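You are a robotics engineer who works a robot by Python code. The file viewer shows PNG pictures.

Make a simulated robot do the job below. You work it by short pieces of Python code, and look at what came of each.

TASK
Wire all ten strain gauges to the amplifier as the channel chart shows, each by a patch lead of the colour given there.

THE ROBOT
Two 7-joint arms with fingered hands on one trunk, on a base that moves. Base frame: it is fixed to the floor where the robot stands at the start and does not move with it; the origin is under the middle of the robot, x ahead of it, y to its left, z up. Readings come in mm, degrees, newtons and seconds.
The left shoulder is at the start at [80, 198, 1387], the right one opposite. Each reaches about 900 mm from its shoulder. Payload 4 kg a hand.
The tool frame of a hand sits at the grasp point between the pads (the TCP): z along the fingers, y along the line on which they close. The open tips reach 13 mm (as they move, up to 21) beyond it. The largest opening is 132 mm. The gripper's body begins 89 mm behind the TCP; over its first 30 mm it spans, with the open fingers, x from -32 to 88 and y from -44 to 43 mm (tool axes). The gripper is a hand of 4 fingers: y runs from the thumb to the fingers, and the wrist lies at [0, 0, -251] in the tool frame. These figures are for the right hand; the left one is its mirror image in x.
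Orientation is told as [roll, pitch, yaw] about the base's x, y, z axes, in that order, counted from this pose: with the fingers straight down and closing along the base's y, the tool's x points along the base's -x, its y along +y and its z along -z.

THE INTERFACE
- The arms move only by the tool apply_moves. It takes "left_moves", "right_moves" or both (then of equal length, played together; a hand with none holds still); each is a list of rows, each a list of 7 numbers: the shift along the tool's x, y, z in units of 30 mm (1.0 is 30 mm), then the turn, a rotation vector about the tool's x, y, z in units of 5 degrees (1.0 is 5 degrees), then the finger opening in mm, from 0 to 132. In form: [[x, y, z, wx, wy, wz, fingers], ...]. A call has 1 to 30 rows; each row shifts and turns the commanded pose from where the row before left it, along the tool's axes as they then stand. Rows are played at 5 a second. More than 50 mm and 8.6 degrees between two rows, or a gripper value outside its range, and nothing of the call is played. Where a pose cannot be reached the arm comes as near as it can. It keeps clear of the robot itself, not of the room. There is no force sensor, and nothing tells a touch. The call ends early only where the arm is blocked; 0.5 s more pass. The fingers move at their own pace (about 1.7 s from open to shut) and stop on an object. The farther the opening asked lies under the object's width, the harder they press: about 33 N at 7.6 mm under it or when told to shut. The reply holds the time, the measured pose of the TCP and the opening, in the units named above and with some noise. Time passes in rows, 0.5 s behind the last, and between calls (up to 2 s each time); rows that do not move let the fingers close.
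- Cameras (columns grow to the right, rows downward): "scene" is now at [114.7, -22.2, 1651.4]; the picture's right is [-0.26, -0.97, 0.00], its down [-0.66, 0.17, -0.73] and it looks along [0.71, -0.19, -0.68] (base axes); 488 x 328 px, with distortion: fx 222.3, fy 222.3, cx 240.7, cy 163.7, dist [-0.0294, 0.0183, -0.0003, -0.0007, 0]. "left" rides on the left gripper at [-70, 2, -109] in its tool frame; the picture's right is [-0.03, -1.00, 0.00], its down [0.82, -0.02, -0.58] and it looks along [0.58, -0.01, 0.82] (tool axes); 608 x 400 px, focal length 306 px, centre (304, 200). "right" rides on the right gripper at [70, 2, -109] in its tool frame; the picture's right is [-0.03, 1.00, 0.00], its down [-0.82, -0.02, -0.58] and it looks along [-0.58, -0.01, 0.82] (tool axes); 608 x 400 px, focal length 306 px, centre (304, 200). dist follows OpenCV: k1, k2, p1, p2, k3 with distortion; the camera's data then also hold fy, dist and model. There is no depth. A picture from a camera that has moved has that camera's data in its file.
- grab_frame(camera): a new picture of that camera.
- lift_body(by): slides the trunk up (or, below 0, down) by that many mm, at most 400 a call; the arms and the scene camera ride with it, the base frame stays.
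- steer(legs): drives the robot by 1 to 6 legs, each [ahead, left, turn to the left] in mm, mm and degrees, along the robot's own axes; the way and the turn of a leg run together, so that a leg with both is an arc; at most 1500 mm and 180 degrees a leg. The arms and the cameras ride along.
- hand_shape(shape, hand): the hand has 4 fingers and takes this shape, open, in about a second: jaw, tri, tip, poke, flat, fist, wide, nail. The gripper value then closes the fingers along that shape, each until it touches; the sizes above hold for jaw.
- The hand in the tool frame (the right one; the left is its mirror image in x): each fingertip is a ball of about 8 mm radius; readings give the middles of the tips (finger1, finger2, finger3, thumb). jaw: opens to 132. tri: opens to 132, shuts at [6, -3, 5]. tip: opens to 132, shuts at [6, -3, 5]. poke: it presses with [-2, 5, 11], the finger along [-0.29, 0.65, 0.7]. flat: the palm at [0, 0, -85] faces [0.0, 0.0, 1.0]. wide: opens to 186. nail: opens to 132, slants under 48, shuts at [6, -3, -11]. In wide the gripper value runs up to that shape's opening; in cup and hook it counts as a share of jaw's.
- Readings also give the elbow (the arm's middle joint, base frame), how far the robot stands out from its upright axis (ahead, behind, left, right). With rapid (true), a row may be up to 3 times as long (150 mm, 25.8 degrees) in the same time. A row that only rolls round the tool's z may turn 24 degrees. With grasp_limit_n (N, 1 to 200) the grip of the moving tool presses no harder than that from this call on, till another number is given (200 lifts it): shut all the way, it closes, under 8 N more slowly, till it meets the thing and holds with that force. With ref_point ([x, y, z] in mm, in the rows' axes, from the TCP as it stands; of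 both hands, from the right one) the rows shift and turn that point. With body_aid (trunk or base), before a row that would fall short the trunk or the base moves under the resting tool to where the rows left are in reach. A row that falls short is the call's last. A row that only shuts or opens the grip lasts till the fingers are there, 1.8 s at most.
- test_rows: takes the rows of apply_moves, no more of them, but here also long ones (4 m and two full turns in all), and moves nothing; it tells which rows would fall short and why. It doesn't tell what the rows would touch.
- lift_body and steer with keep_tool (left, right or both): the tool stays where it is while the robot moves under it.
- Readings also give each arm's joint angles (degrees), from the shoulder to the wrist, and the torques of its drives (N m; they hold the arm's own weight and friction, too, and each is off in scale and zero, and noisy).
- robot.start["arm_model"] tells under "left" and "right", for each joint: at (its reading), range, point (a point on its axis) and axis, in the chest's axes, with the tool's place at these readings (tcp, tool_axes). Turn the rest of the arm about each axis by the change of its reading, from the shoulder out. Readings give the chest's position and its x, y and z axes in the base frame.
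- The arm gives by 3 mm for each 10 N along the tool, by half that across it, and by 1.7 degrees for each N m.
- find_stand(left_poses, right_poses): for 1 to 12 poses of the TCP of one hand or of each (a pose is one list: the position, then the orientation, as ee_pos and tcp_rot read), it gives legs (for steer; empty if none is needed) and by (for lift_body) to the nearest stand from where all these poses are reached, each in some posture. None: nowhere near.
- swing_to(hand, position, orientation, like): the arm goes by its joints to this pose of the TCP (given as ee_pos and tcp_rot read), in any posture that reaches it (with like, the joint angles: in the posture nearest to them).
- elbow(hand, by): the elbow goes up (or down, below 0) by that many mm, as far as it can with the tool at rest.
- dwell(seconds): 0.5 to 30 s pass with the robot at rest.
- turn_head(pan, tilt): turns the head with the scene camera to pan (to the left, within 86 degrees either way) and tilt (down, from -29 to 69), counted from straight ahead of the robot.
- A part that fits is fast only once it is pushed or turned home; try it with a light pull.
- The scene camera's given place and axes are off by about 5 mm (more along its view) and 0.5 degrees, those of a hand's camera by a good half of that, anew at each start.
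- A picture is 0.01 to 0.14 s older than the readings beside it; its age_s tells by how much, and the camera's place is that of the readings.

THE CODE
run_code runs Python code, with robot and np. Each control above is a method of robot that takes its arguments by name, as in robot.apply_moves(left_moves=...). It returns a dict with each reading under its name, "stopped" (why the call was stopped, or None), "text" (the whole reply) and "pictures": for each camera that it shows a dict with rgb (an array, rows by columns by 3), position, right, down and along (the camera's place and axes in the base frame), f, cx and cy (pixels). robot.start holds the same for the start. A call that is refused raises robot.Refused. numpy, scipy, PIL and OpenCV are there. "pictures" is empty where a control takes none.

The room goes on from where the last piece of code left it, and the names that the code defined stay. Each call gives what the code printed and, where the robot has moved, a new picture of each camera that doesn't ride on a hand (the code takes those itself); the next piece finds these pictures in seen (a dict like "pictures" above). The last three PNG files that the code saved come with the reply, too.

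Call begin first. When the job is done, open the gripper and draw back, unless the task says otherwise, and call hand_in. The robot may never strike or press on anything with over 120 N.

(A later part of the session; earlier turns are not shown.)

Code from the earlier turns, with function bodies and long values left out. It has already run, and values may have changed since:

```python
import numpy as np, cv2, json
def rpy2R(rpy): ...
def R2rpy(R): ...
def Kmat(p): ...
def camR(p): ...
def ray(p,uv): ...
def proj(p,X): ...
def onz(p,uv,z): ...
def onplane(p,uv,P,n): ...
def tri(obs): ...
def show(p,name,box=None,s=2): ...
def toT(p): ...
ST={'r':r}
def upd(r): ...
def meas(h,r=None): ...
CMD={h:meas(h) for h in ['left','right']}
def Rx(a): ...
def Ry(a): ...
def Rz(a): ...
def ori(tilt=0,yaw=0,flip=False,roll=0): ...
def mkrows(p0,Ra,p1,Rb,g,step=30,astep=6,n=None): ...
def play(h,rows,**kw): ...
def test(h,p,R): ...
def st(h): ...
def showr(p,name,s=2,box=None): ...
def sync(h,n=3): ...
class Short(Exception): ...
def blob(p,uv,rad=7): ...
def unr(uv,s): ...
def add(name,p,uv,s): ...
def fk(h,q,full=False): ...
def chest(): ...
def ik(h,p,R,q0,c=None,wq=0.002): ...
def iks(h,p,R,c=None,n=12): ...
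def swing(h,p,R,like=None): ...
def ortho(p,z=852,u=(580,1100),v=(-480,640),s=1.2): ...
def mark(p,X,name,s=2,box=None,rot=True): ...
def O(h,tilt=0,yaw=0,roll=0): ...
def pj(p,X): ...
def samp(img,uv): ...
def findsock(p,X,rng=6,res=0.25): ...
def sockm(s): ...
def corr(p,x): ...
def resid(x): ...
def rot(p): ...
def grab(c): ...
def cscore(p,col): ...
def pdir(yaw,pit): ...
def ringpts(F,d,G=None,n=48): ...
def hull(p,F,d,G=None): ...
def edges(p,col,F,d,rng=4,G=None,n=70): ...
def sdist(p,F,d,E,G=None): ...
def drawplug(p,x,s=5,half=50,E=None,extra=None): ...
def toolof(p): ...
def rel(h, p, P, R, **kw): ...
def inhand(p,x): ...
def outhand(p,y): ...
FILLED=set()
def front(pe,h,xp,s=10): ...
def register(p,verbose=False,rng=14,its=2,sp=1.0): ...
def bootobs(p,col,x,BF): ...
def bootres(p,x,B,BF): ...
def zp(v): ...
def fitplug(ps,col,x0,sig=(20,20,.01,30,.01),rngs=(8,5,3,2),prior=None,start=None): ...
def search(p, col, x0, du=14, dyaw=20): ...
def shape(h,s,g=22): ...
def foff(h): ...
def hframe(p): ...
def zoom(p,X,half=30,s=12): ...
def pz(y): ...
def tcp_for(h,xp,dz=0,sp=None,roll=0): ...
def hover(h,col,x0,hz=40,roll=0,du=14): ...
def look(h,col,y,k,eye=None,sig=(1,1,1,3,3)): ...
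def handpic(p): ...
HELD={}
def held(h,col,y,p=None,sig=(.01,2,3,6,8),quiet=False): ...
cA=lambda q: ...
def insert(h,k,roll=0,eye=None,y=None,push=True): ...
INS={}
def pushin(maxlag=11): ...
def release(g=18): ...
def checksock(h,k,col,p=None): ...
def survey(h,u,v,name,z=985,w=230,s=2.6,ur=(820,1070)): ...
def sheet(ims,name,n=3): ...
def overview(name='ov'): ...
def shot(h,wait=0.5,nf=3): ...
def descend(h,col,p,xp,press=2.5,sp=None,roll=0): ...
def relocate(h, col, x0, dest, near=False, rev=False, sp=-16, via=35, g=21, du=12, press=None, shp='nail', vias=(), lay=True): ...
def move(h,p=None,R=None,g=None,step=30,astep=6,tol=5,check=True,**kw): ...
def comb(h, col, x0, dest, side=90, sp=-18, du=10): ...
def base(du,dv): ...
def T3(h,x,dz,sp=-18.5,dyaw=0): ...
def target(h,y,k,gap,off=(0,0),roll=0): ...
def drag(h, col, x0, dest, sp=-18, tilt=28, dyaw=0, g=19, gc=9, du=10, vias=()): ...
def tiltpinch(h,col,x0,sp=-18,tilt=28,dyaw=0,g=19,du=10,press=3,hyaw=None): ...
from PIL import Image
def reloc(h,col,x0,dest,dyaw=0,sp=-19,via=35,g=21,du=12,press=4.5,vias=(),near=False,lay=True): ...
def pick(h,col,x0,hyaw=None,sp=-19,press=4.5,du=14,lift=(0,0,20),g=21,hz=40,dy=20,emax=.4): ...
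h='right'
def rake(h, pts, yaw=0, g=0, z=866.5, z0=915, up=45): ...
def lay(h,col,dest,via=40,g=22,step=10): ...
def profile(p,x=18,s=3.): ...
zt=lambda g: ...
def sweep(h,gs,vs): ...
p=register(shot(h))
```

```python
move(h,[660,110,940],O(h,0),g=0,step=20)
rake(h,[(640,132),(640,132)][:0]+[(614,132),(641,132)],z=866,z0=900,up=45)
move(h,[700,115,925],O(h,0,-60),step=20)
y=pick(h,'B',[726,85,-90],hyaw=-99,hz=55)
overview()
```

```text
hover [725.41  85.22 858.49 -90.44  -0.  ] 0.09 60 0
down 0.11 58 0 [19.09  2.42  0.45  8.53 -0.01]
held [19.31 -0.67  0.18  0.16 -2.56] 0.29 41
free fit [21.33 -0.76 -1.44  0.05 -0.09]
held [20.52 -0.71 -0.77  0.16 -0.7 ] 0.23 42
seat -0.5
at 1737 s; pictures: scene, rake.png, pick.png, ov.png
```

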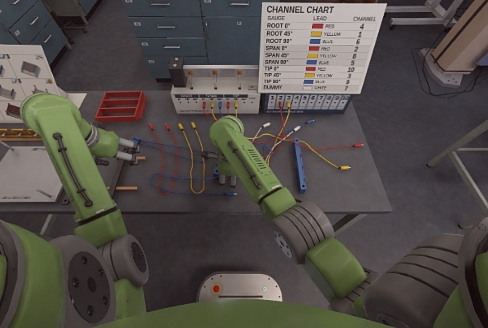

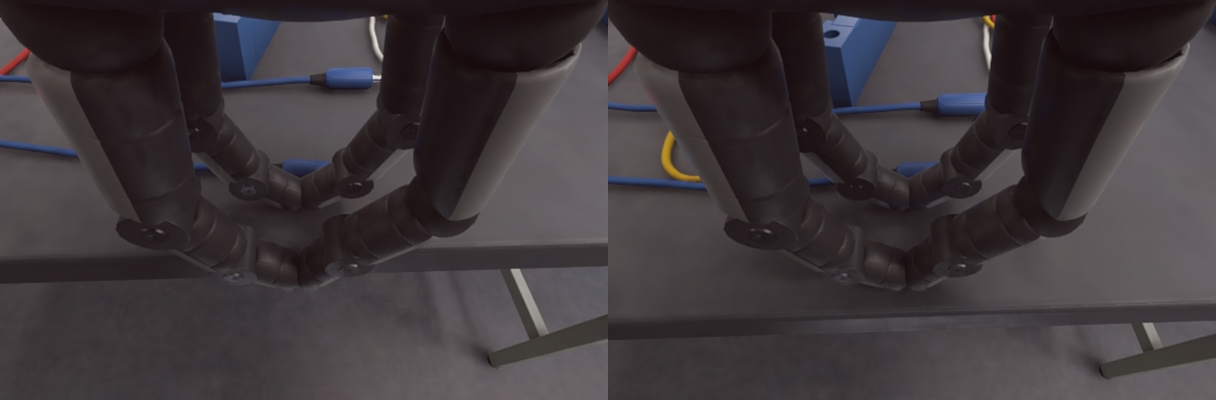

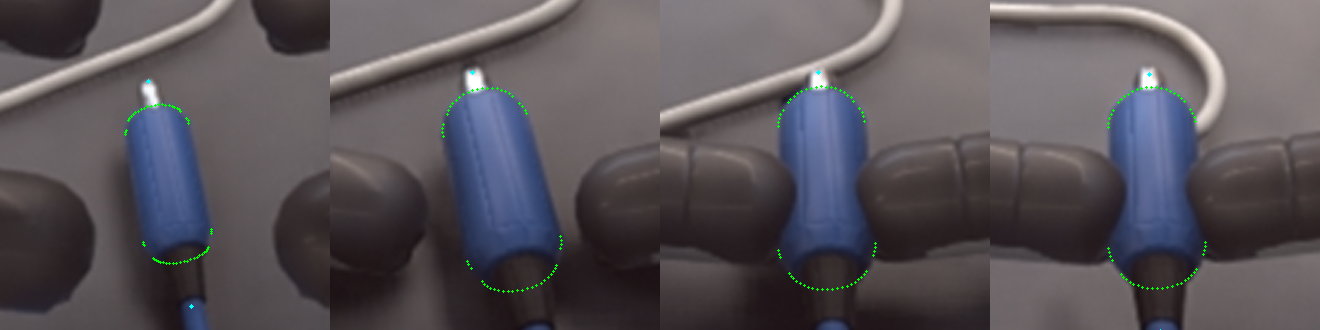

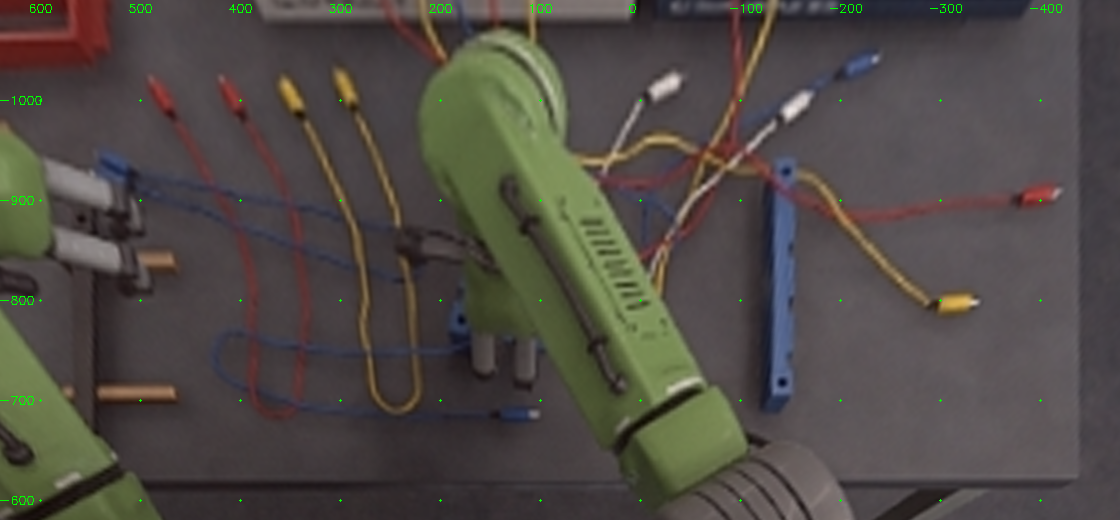

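```python
move(h,[725,110,960],O(h,0,-95),step=12)
move(h,[800,70,970],O(h,0,-60),step=10,astep=4)
overview('ov1')
upd(robot.steer(legs=[[90,-20,0]]));sync('left',1);sync('right',1);print(chest()[0]);st(h)
p,xp,y,e,n=held(h,'B',y);overview('ov2')
```

```text
[ 346.31   65.48 1336.6 ]
right p [889.39  52.39 970.7 ] err [0. 0. 0.] aerr [-0. -0. -0.] w 1.5 q [-21.3, 8.3, 70.6, 27.0, 49.9, -134.3, 41.2]
held [20.52 -0.9  -0.62 -0.2  -0.42] 0.2 40
at 1747 s; pictures: scene, ov1.png, ov2.png
```

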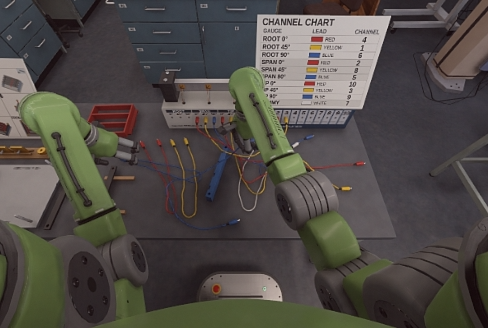

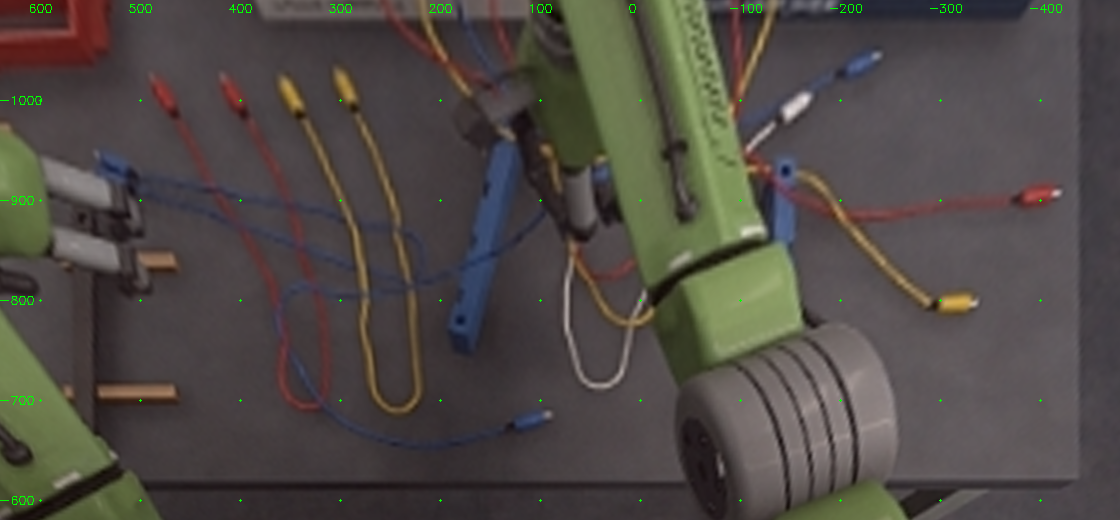

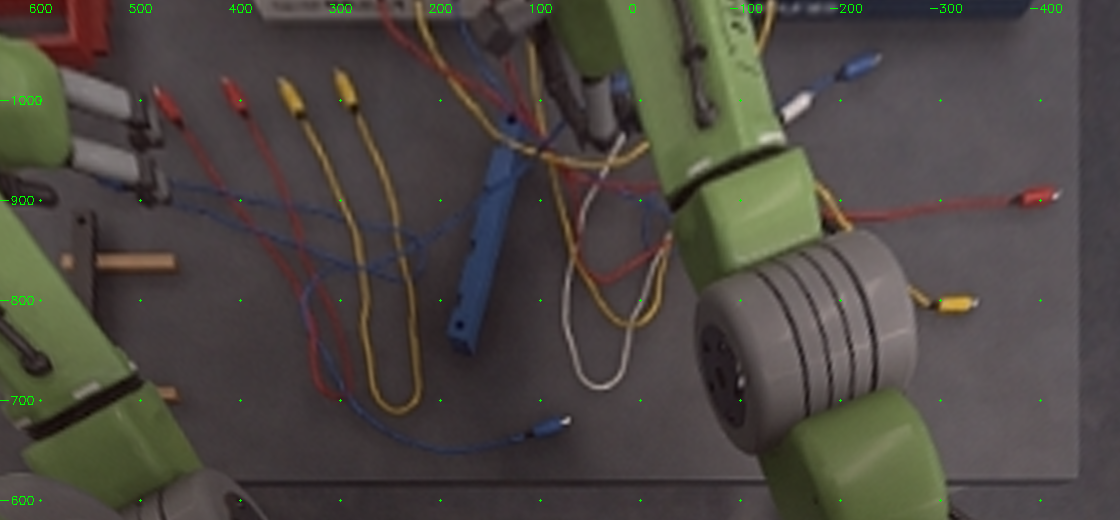

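```python
h='right'; st(h); print(chest()[0],FILLED,HELD)
move(h,[880,50,970],O(h,0,-25),step=10,astep=4)
upd(robot.steer(legs=[[90,0,0]]));sync('left',1);sync('right',1);print(chest()[0]);st(h)
p,xp,y,e,n=held(h,'B',y);HELD[h]=('B',y);showr(p,'a',1.5);overview()
```

```text
right p [889.48  52.42 970.6 ] err [ 0.1   0.03 -0.1 ] aerr [-0.05  0.09  0.  ] w 1.5 q [-21.3, 8.3, 70.6, 27.0, 49.9, -134.3, 41.2]
[ 346.5    65.54 1336.6 ] {'g7', 'c3', 'g5', 'c2', 'g6', 'g4', 'g8'} {'right': ('B', array([20.52, -0.71, -0.77,  0.16, -0.7 ]))}
[ 434.69   66.5  1338.5 ]
right p [969.37  48.6  970.5 ] err [0. 0. 0.] aerr [-0.  0. -0.] w 1.5 q [-21.5, 5.9, 68.9, 33.3, 53.2, -138.8, 9.9]
held [20.52 -0.97 -0.72 -0.09 -0.94] 0.27 41
at 1754 s; pictures: scene, a.png, ov.png
```

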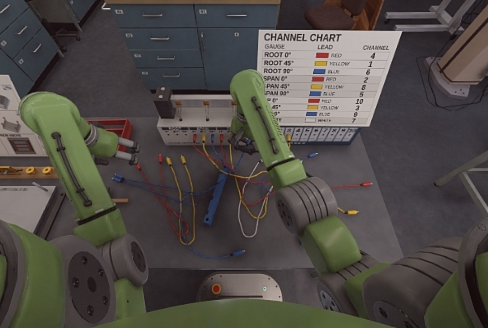

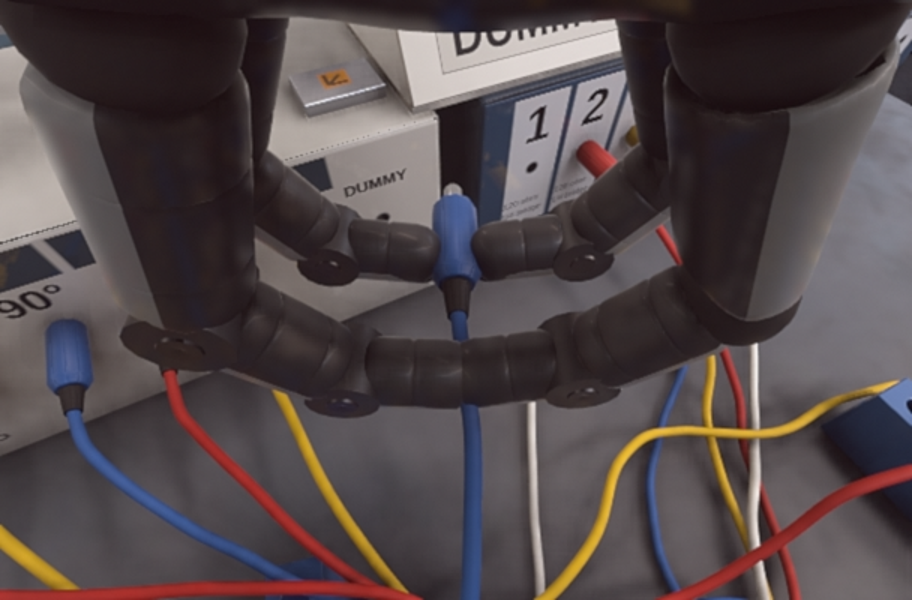

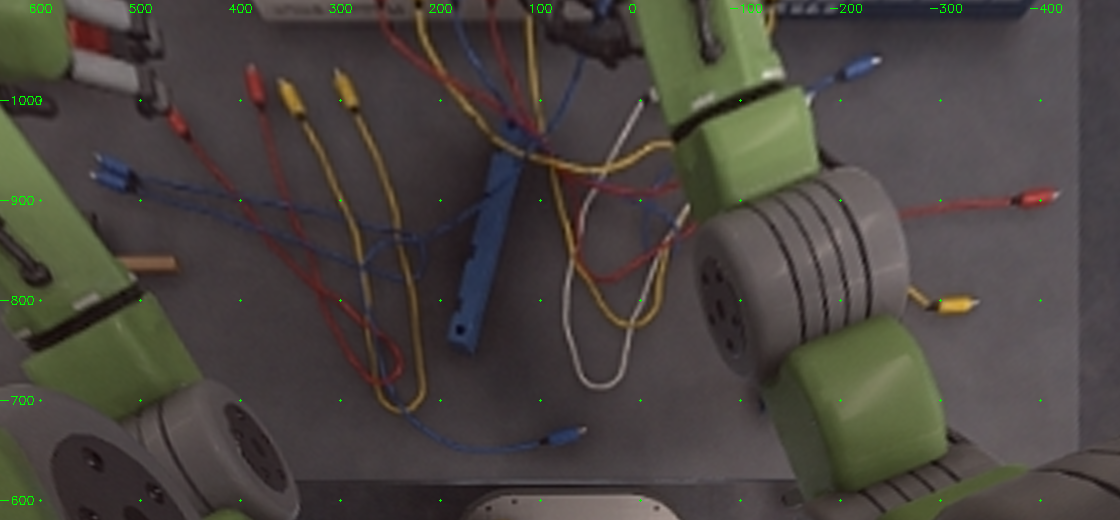

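```python
insert(h,'g9',roll=18,push=False)
showr(INS['p'],'a',1.8)
```

```text
held [20.52 -0.93 -0.78 -0.22 -0.5 ] 0.22 42
 tip [-7.01  0.16  0.25] [ 0.3 -0.5] 25
 tip [-3.21 -0.16  0.82] [0.2 0.5] 21
 tip [-1.29 -0.1   0.07] [0.3 0.3] 23
at 1761 s; pictures: scene, a.png
```

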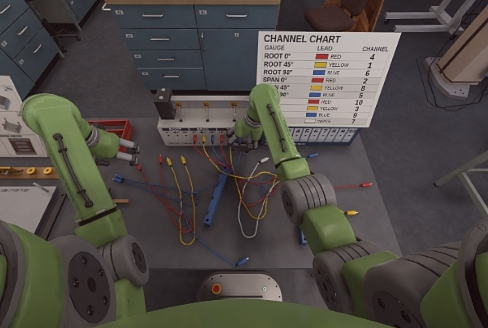

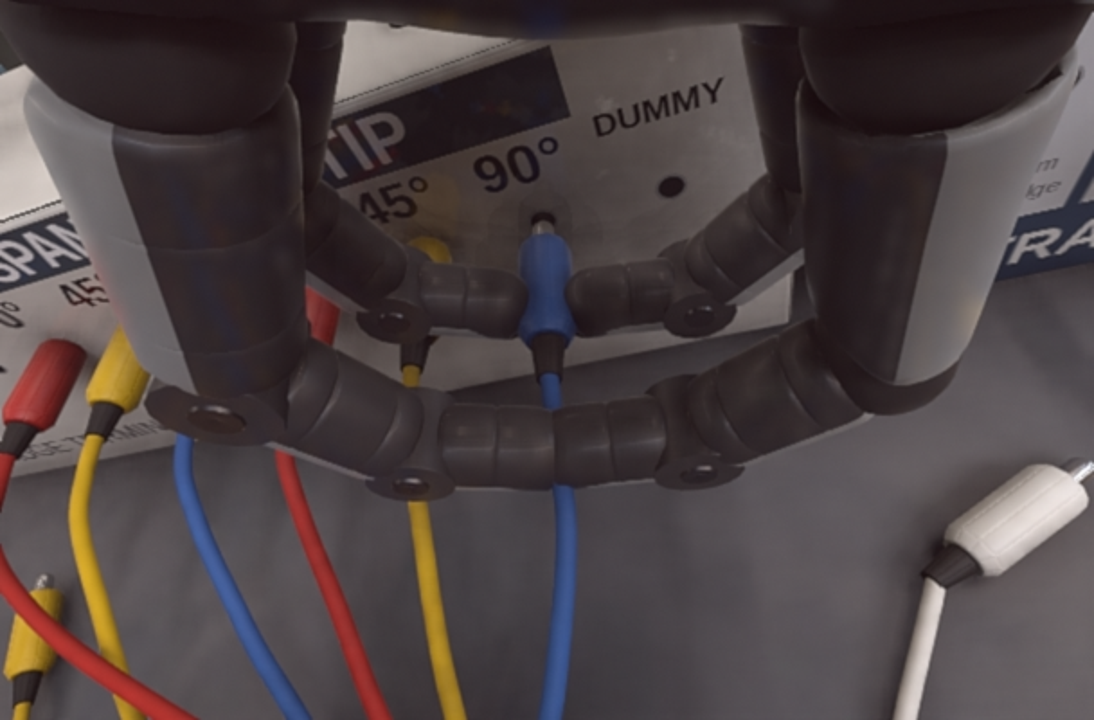

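```python
ok=pushin();print(ok)
if ok:
    p,xp=release();checksock(h,'g8','Y',p)
    move(h,[960,20,975],O(h,0),step=15)
    p=survey(h,915,10,'sv',ur=(860,1070))
```

```text
dep 0.8 lag -0.1 tip [ 0.8 -0.  -0.2] ang [0.1 0.1] inh [20.5 -1.1 -0.9 -0.3 -0.6] 0.17 42 20
  dep 2.0 lag 0.7 tip [ 2.  -0.1 -0.3] ang [ 0.1 -0.3] inh [20.5 -1.1 -1.1 -0.4 -1. ] 0.18 43 21
  dep 3.0 lag 1.6 tip [ 3.1 -0.1 -0.2] ang [0.2 0.9] inh [20.5 -0.9 -0.8 -0.   0. ] 0.23 42 21
  dep 4.4 lag 2.0 tip [ 4.7 -0.1 -0.3] ang [-0.1  0.6] inh [20.5 -1.  -0.9 -0.3 -0.2] 0.27 43 17
  dep 5.5 lag 3.0 tip [ 5.7  0.  -0.2] ang [0.  1.3] inh [20.5 -0.9 -0.8 -0.   0.4] 0.24 42 15
  dep 7.9 lag 2.6 tip [ 8.1  0.1 -0.2] ang [0.2 1.1] inh [20.5 -0.9 -0.9  0.2  0.4] 0.3 40 14
  dep 9.5 lag 2.4 tip [ 9.8  0.2 -0.3] ang [0.2 1.1] inh [20.5 -0.9 -0.9  0.   0.4] 0.27 36 14
  dep 10.1 lag 3.3 tip [10.4  0.2 -0.3] ang [0.3 1.2] inh [20.5 -0.8 -1.   0.2  0.4] 0.27 37 13
  dep 10.5 lag 4.7 tip [10.6  0.1 -0.1] ang [0.3 1.3] inh [20.5 -0.9 -0.9  0.3  0.7] 0.14 37 14
True
  after pull dep 10.2
g9 B face-socket [-0.22 -0.01 -0.  ] [0.1 0.4] 0.16 60 18
g8 Y face-socket [-0.05  0.13 -0.  ] [-0.6  1.8] 0.06 42 18
at 1779 s; pictures: scene, ins.png, sv.png
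```

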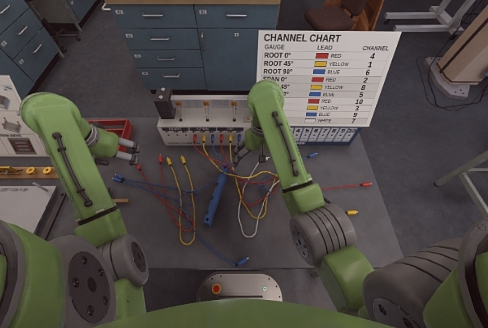

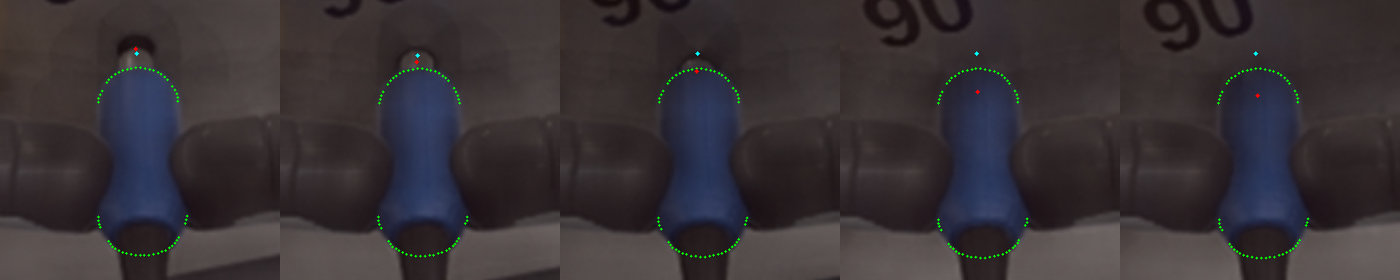

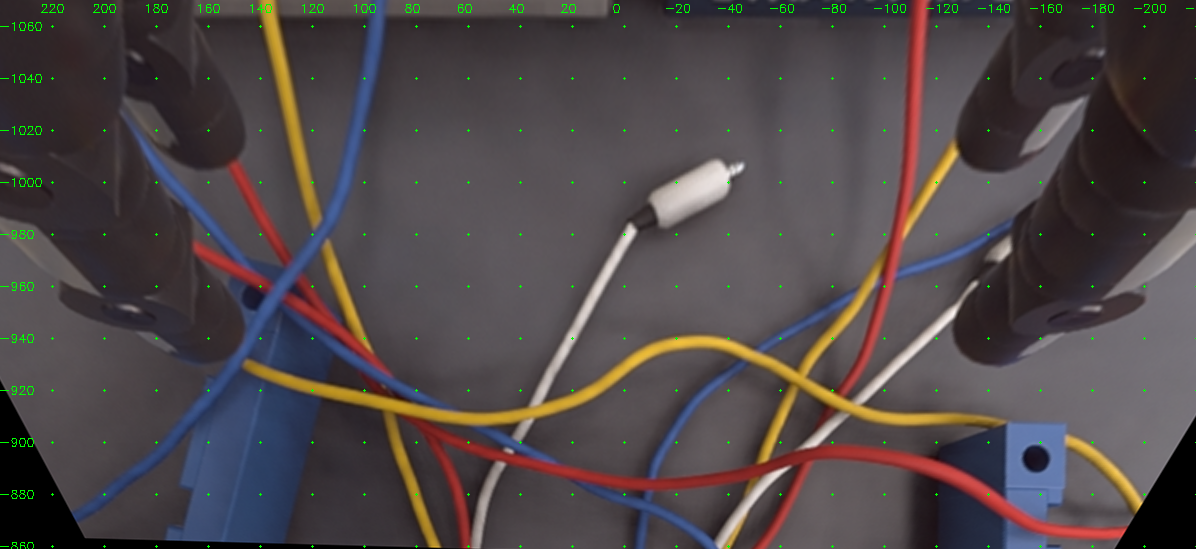

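```python
move(h,[975,-10,965],O(h,0,-50),g=21)
y=pick(h,'W',[1003,-39,-58],hyaw=-54,hz=45,emax=.45)
showr(shot(h),'a',1.5)
```

```text
hover [1002.    -37.45  858.29  -62.08   -0.  ] 0.25 59 33
down 0.22 55 13 [18.96 -2.54 -0.02 -7.95 -0.18]
held [19.14  0.33  1.99  1.13 -0.23] 0.24 35
free fit [17.6   0.36  3.2   0.98 -1.68]
held [18.22  0.34  2.72  1.04 -1.1 ] 0.14 36
seat 3.1
at 1793 s; pictures: scene, pick.png, a.png
```

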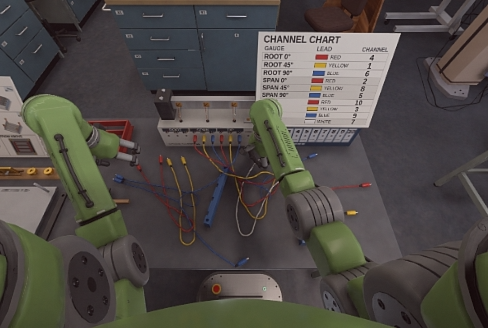

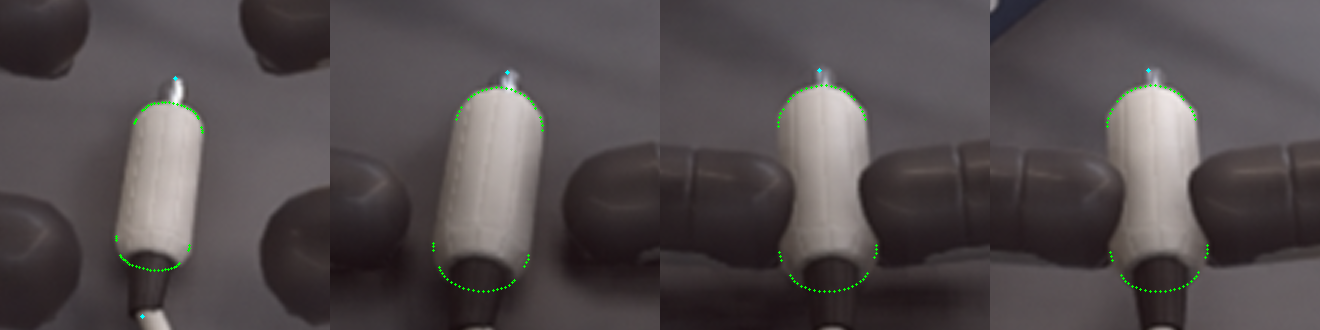

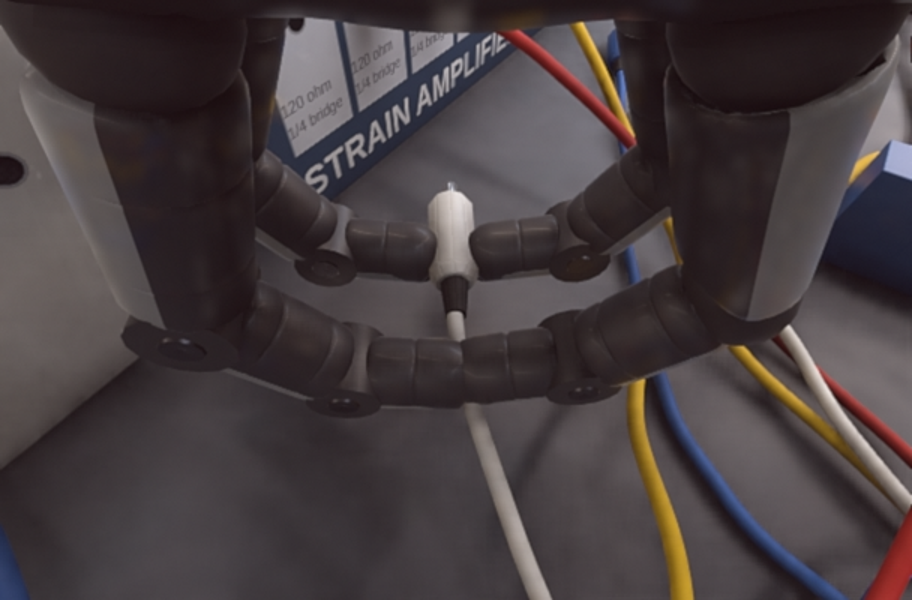

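```python
move(h,[985,5,940],O(h,0,-25),step=10,astep=4)
move(h,[995,30,960],O(h,0,0),step=10,astep=4)
y[0]=18.6;p,xp,y,e,n=held(h,'W',y);HELD[h]=('W',y)
insert(h,'g10',roll=18,push=False)
showr(INS['p'],'a',1.8);sheet(INS['ims'],'b',1)
```

```text
held [18.6   0.27  2.42  1.07  0.49] 0.17 31
held [18.6   0.44  1.81  0.83  0.77] 0.22 41
 tip [-7.64  0.44  0.58] [0.1 0.1] 11
 tip [-3.93 -0.64  0.23] [-0.   0.2] 13
 tip [-0.45 -0.3   1.27] [-0.3  1.7] 11
 tip [-1.6  -0.6  -0.16] [0.  0.4] 10
at 1806 s; pictures: scene, a.png, b.png
```

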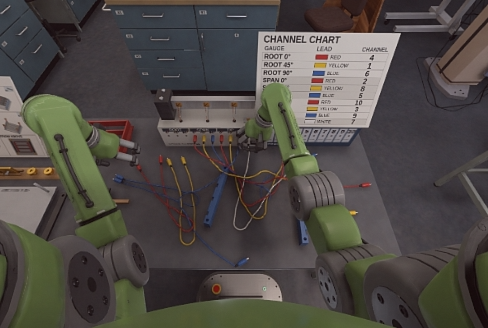

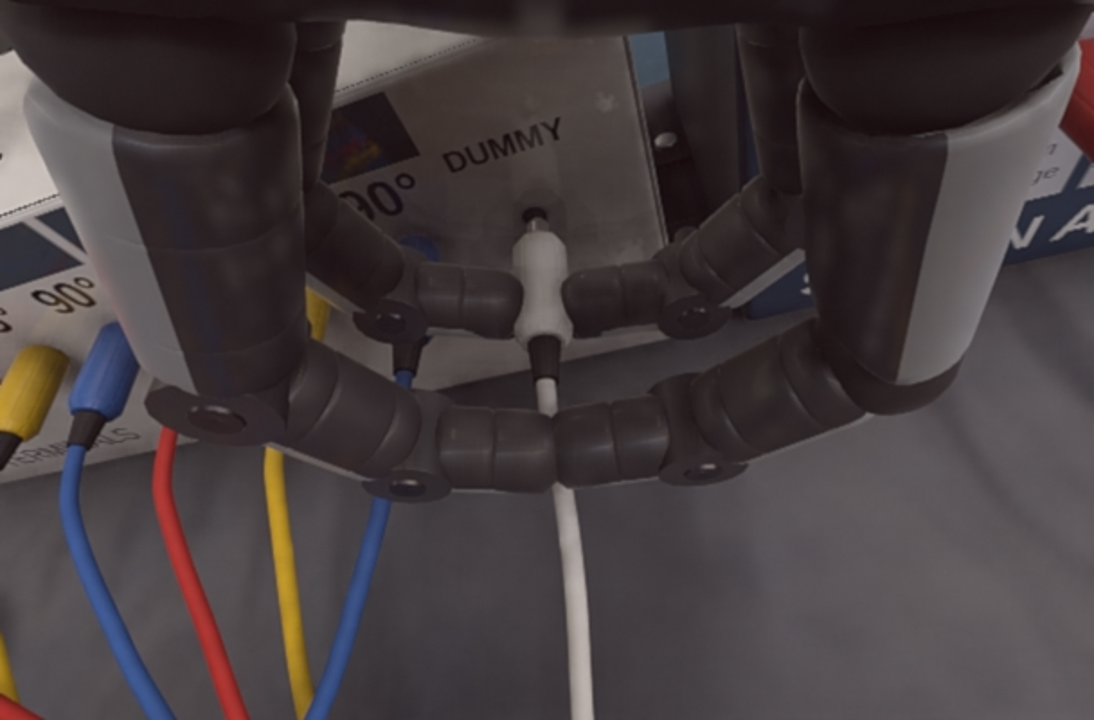

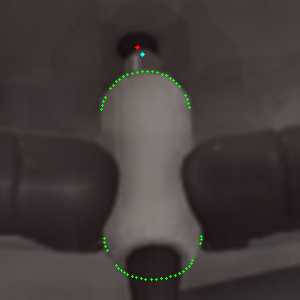

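```python
move(h,CMD[h][0]+[0,.6,.15])
ok=pushin();print(ok)
if ok:
    p,xp=release();checksock(h,'g9','B',p);showr(p,'a',1.5)
```

```text
dep 0.3 lag 0.1 tip [ 0.3 -0.2  1.2] ang [-0.4  1.6] inh [18.6  0.5  2.4  1.2  2.2] 0.18 38 12
  dep 1.7 lag 0.7 tip [ 1.7 -0.2  1.1] ang [-0.7  1.5] inh [18.6  0.4  2.5  0.9  2.1] 0.23 37 11
  dep 4.2 lag 1.3 tip [ 3.1 -0.2  1.3] ang [-0.7  2.8] inh [18.6  0.5  2.6  1.2  3.2] 0.24 39 10
  dep 4.8 lag 2.7 tip [ 3.7 -0.3  1.1] ang [-0.5  2.9] inh [18.6  0.6  2.5  1.4  3.2] 0.17 36 10
  dep 5.8 lag 3.7 tip [ 4.7 -0.3  1.1] ang [-0.5  3.4] inh [18.6  0.7  2.6  1.4  3.8] 0.17 34 10
  dep 8.8 lag 2.6 tip [ 7.8 -0.3  1.1] ang [-0.9  2.6] inh [18.6  0.4  2.3  1.   3.2] 0.23 35 10
  dep 9.9 lag 3.4 tip [ 9.  -0.3  0.9] ang [-1.2  2.8] inh [18.6  0.3  2.2  0.7  3.4] 0.25 32 9
  dep 10.1 lag 4.8 tip [ 9.1 -0.2  1. ] ang [-0.8  3.2] inh [18.6  0.5  2.2  1.1  3.7] 0.23 37 9
True
  after pull dep 9.9
g10 W face-socket [-0.72 -0.14 -0.  ] [0.2 2.2] 0.2 58 10
g9 B face-socket [ 1.08  0.19 -0.  ] [-4.7  9.2] 0.15 42 10
at 1820 s; pictures: scene, ins.png, a.png
```

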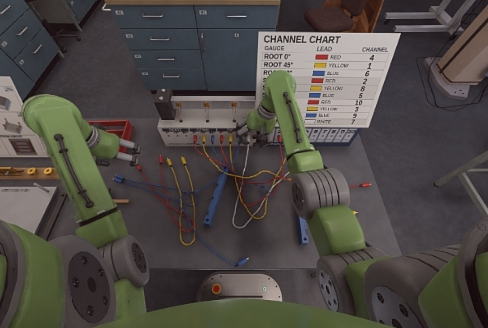

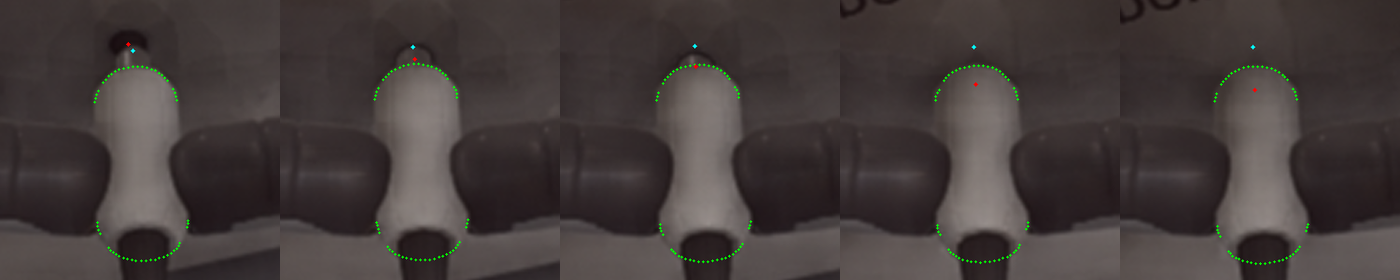

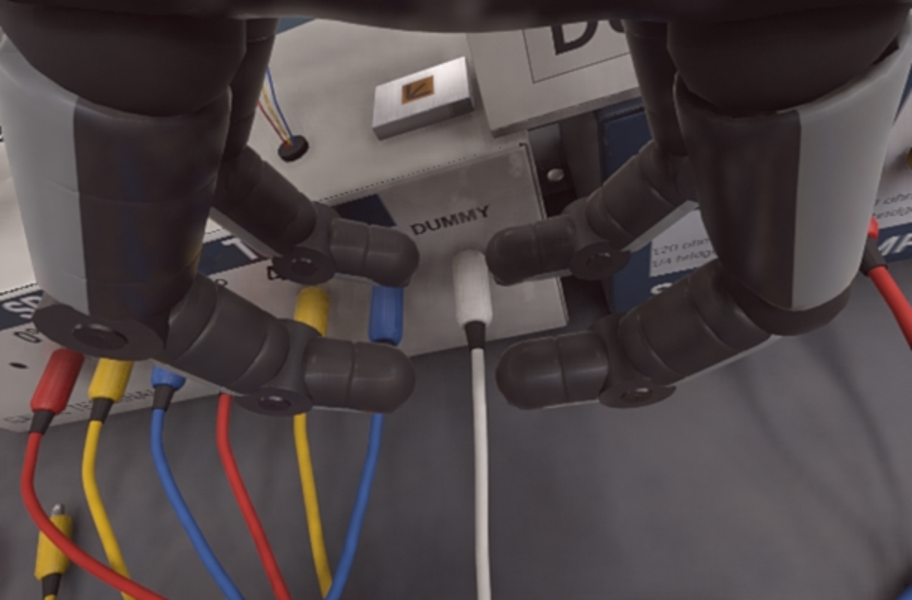

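```python
move(h,[960,0,985],O(h,0),step=15);move(h,[920,-150,1010],O(h,12),g=60)
base(-170,40)
h='left';shape(h,'jaw',132)
move(h,[720,290,990],O(h,8));p=register(shot(h));st(h);pL1=p
showr(p,'a',2)
show(ortho(p,858,(630,930),(120,460),3.2),'sv',s=1);overview()
```

```text
chest [ 263.75  104.23 1335.  ]
left p [720.93 289.1  987.  ] err [ 0.64 -0.58 -1.98] aerr [ 0.06 -0.07 -0.07] w 131.1 q [-2.2, -38.0, 93.0, 62.6, 54.5, -141.2, -33.1]
at 1830 s; pictures: scene, a.png, sv.png, ov.png
```

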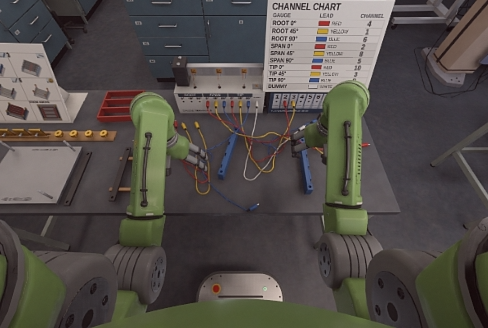

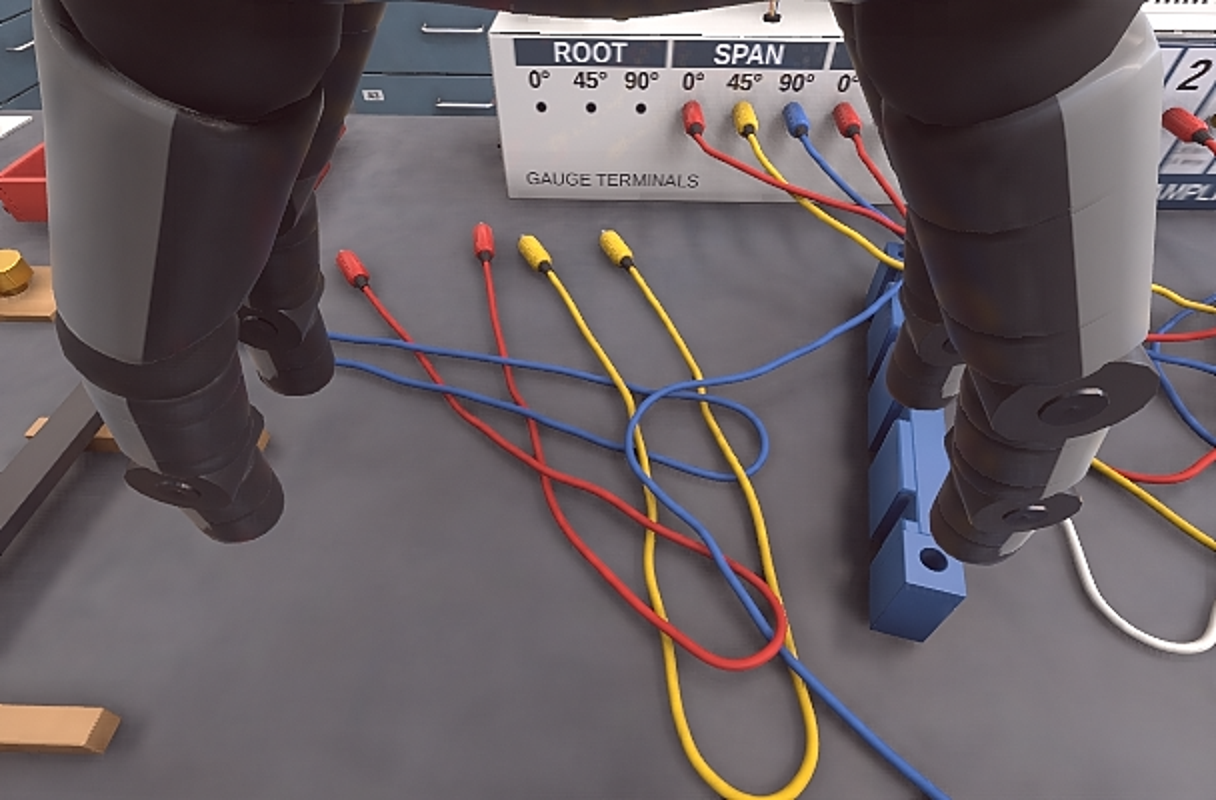

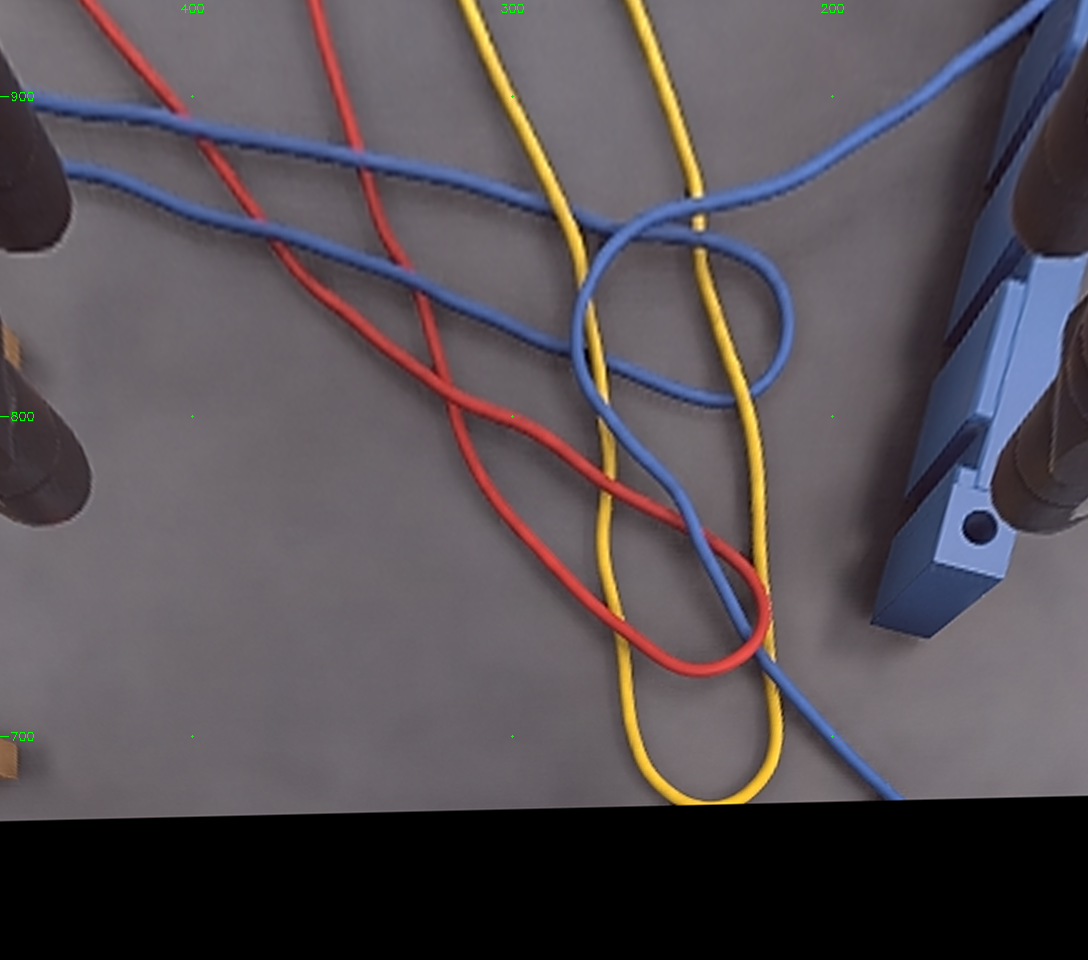

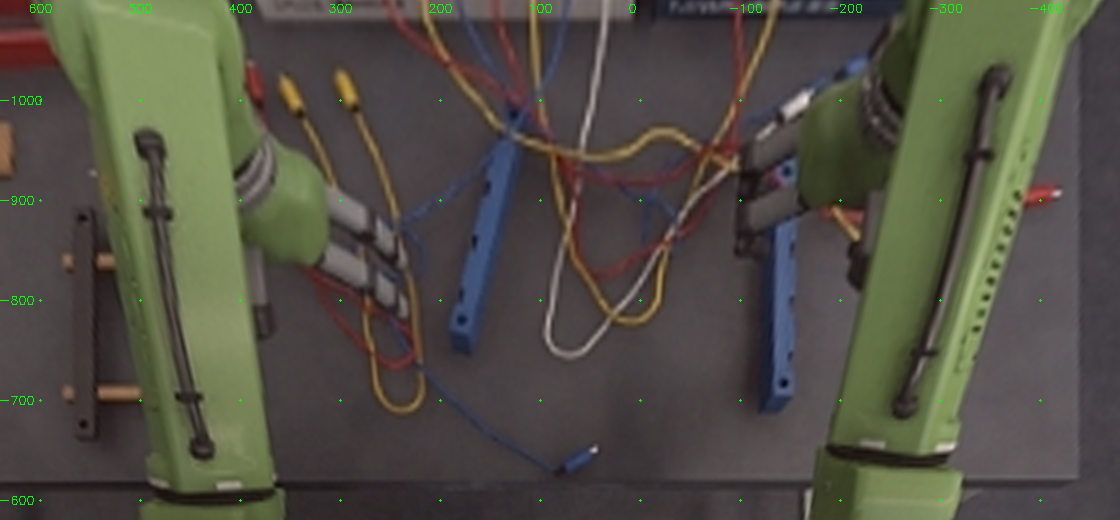

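```python
move(h,[810,270,960],O(h,0));pL2=register(shot(h));print(pL1['position'],pL2['position'])
ims=[]
for z in (858,866,874):
    ims.append(np.vstack([ortho(pL1,z,(740,900),(170,330),3.4),ortho(pL2,z,(740,900),(170,330),3.4)]))
Image.fromarray(np.hstack(ims).astype(np.uint8)).save('cmp.png')
move('right',[660,60,960],O('right',0),g=132);p=register(shot('right'))
show(ortho(p,858,(600,760),(-60,200),3.4),'sv',s=1)
move('right',[720,-120,1000],O('right',10),g=60)
```

```text
[ 636.36  286.81 1087.5 ] [ 741.3   268.55 1070.3 ]
at 1837 s; pictures: scene, cmp.png, sv.png
```

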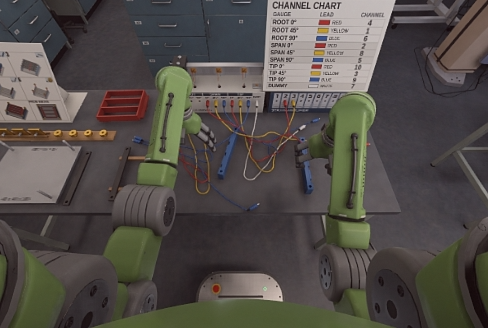

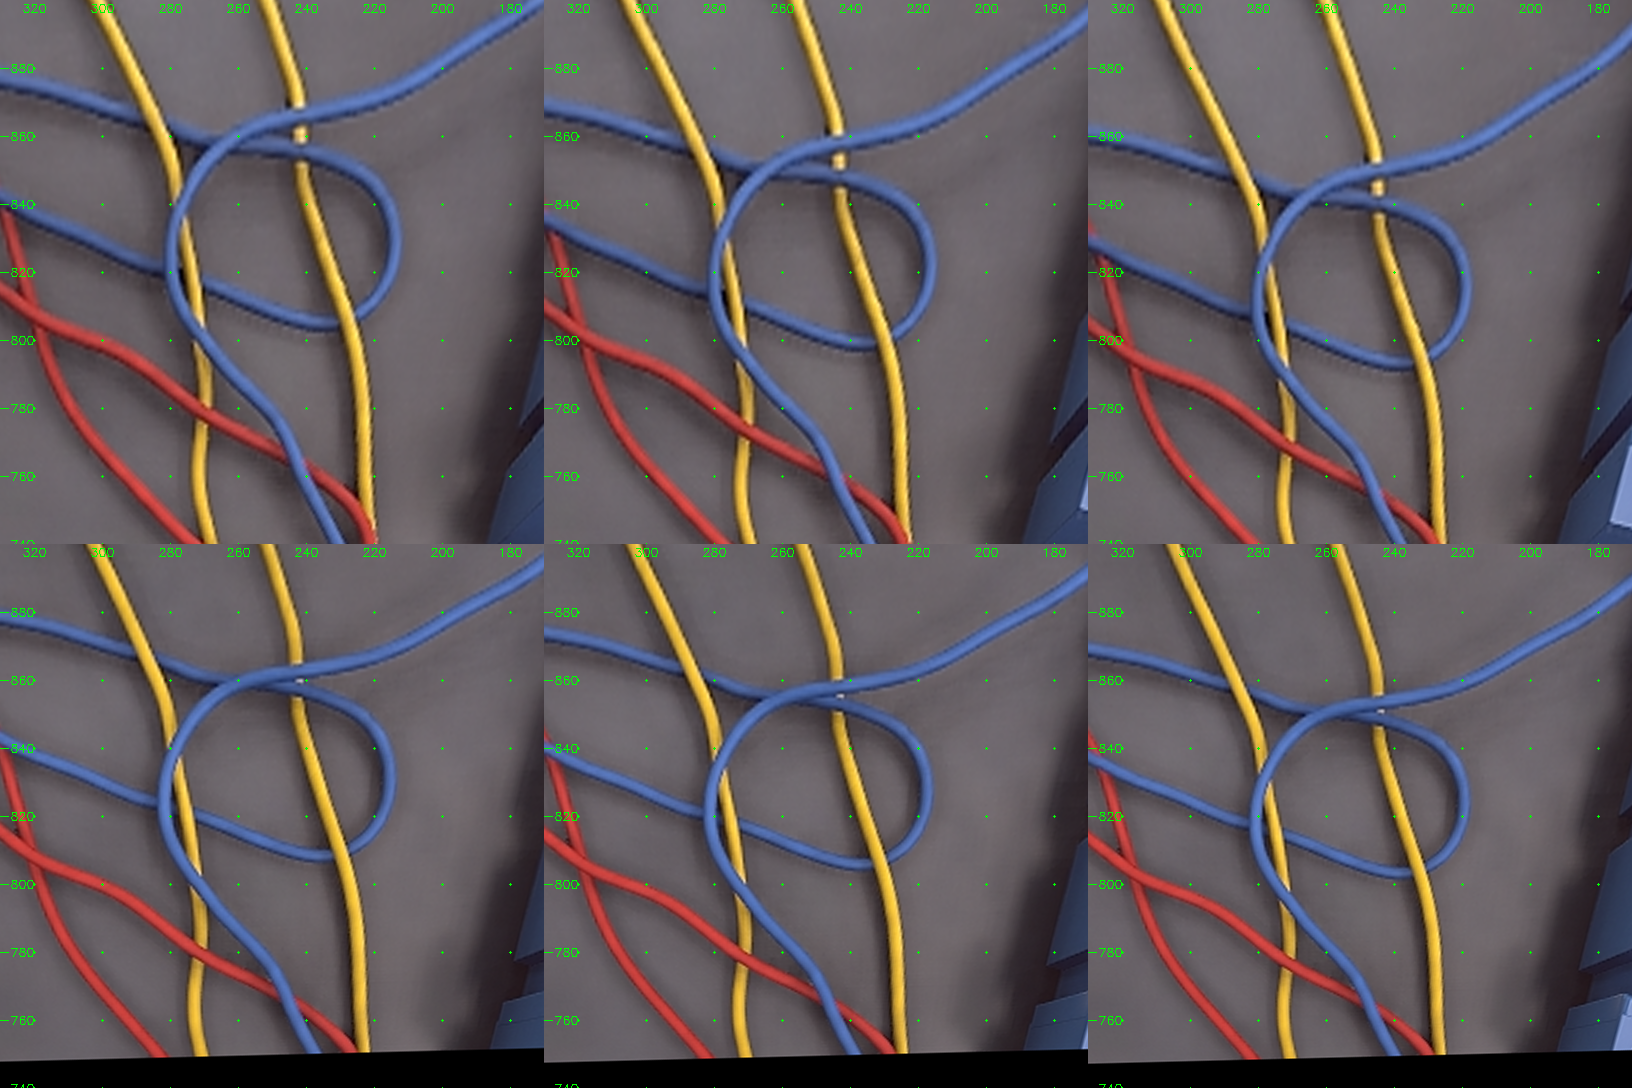

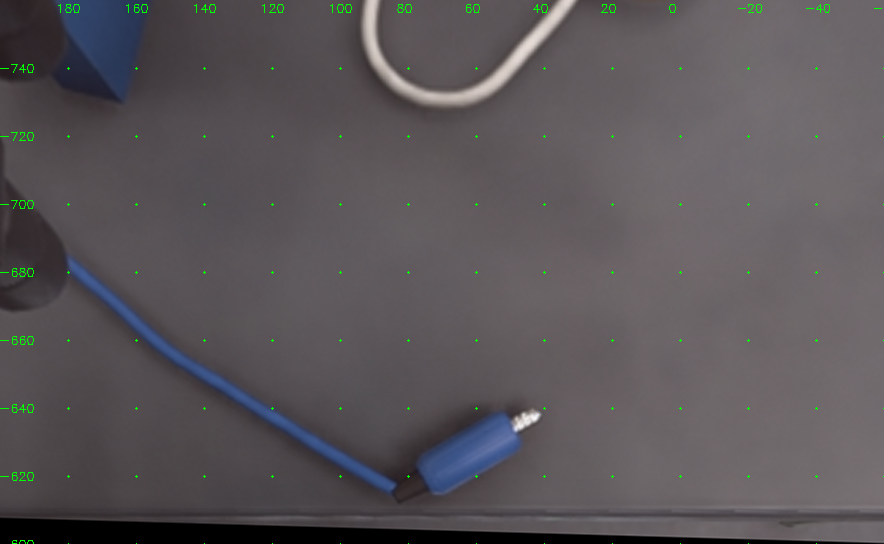

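```python
h='left'
def Tn(c,tilt,yaw=0,near=True):
    H=Rz(yaw)@Ry(-tilt);return np.array(c,float)-H@[-18 if near else 18,0,-5],H@O(h)
P,R=Tn([821,281,866.5],15)
move(h,P+[0,0,50],R,g=16,step=15);p=register(shot(h));ims=[p['rgb'][::-1,::-1]]
rel(h,p,P+[0,0,16],R,step=8);p=shot(h);ims.append(p['rgb'][::-1,::-1])
showr(p,'a',2);print(toolof(p)[0],P)
```

```text
[836.13 281.74 891.92] [837.09 281.   875.99]
at 1841 s; pictures: scene, a.png
```

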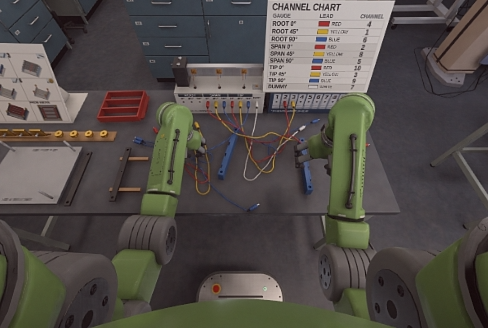

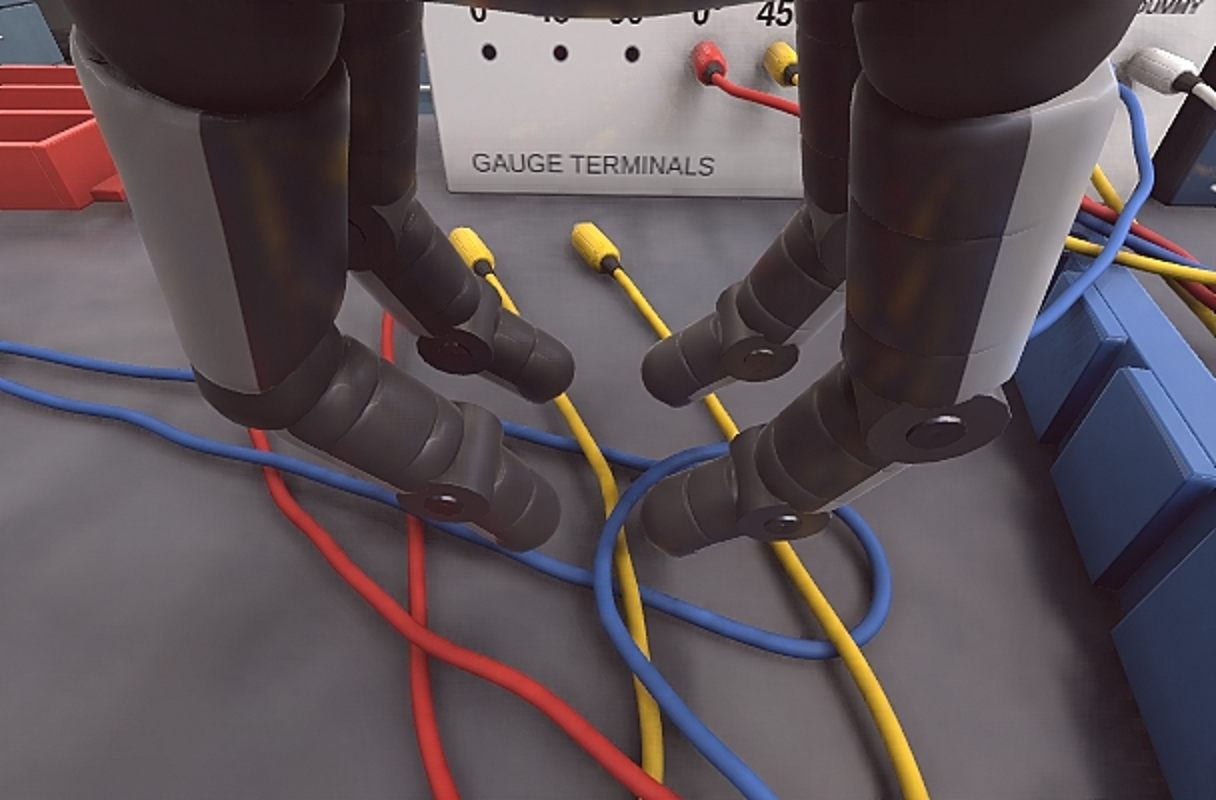

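```python
move(h,CMD[h][0]+[1,-.5,-16],step=5);ims=[shot(h)['rgb'][::-1,::-1]]
move(h,g=0,grasp_limit_n=200);ims.append(shot(h)['rgb'][::-1,::-1])
move(h,CMD[h][0]+[0,0,25],step=6);p=shot(h);showr(p,'a',2);sheet(ims,'b',2);print(ST['r']['left_fingertips'])
```

```text
[[-17.6, 6.2, 6.5], [18.4, 4.6, 5.8], [18.3, -5.0, 5.7], [-18.1, 0.1, 3.7]]
at 1846 s; pictures: scene, a.png, b.png
```

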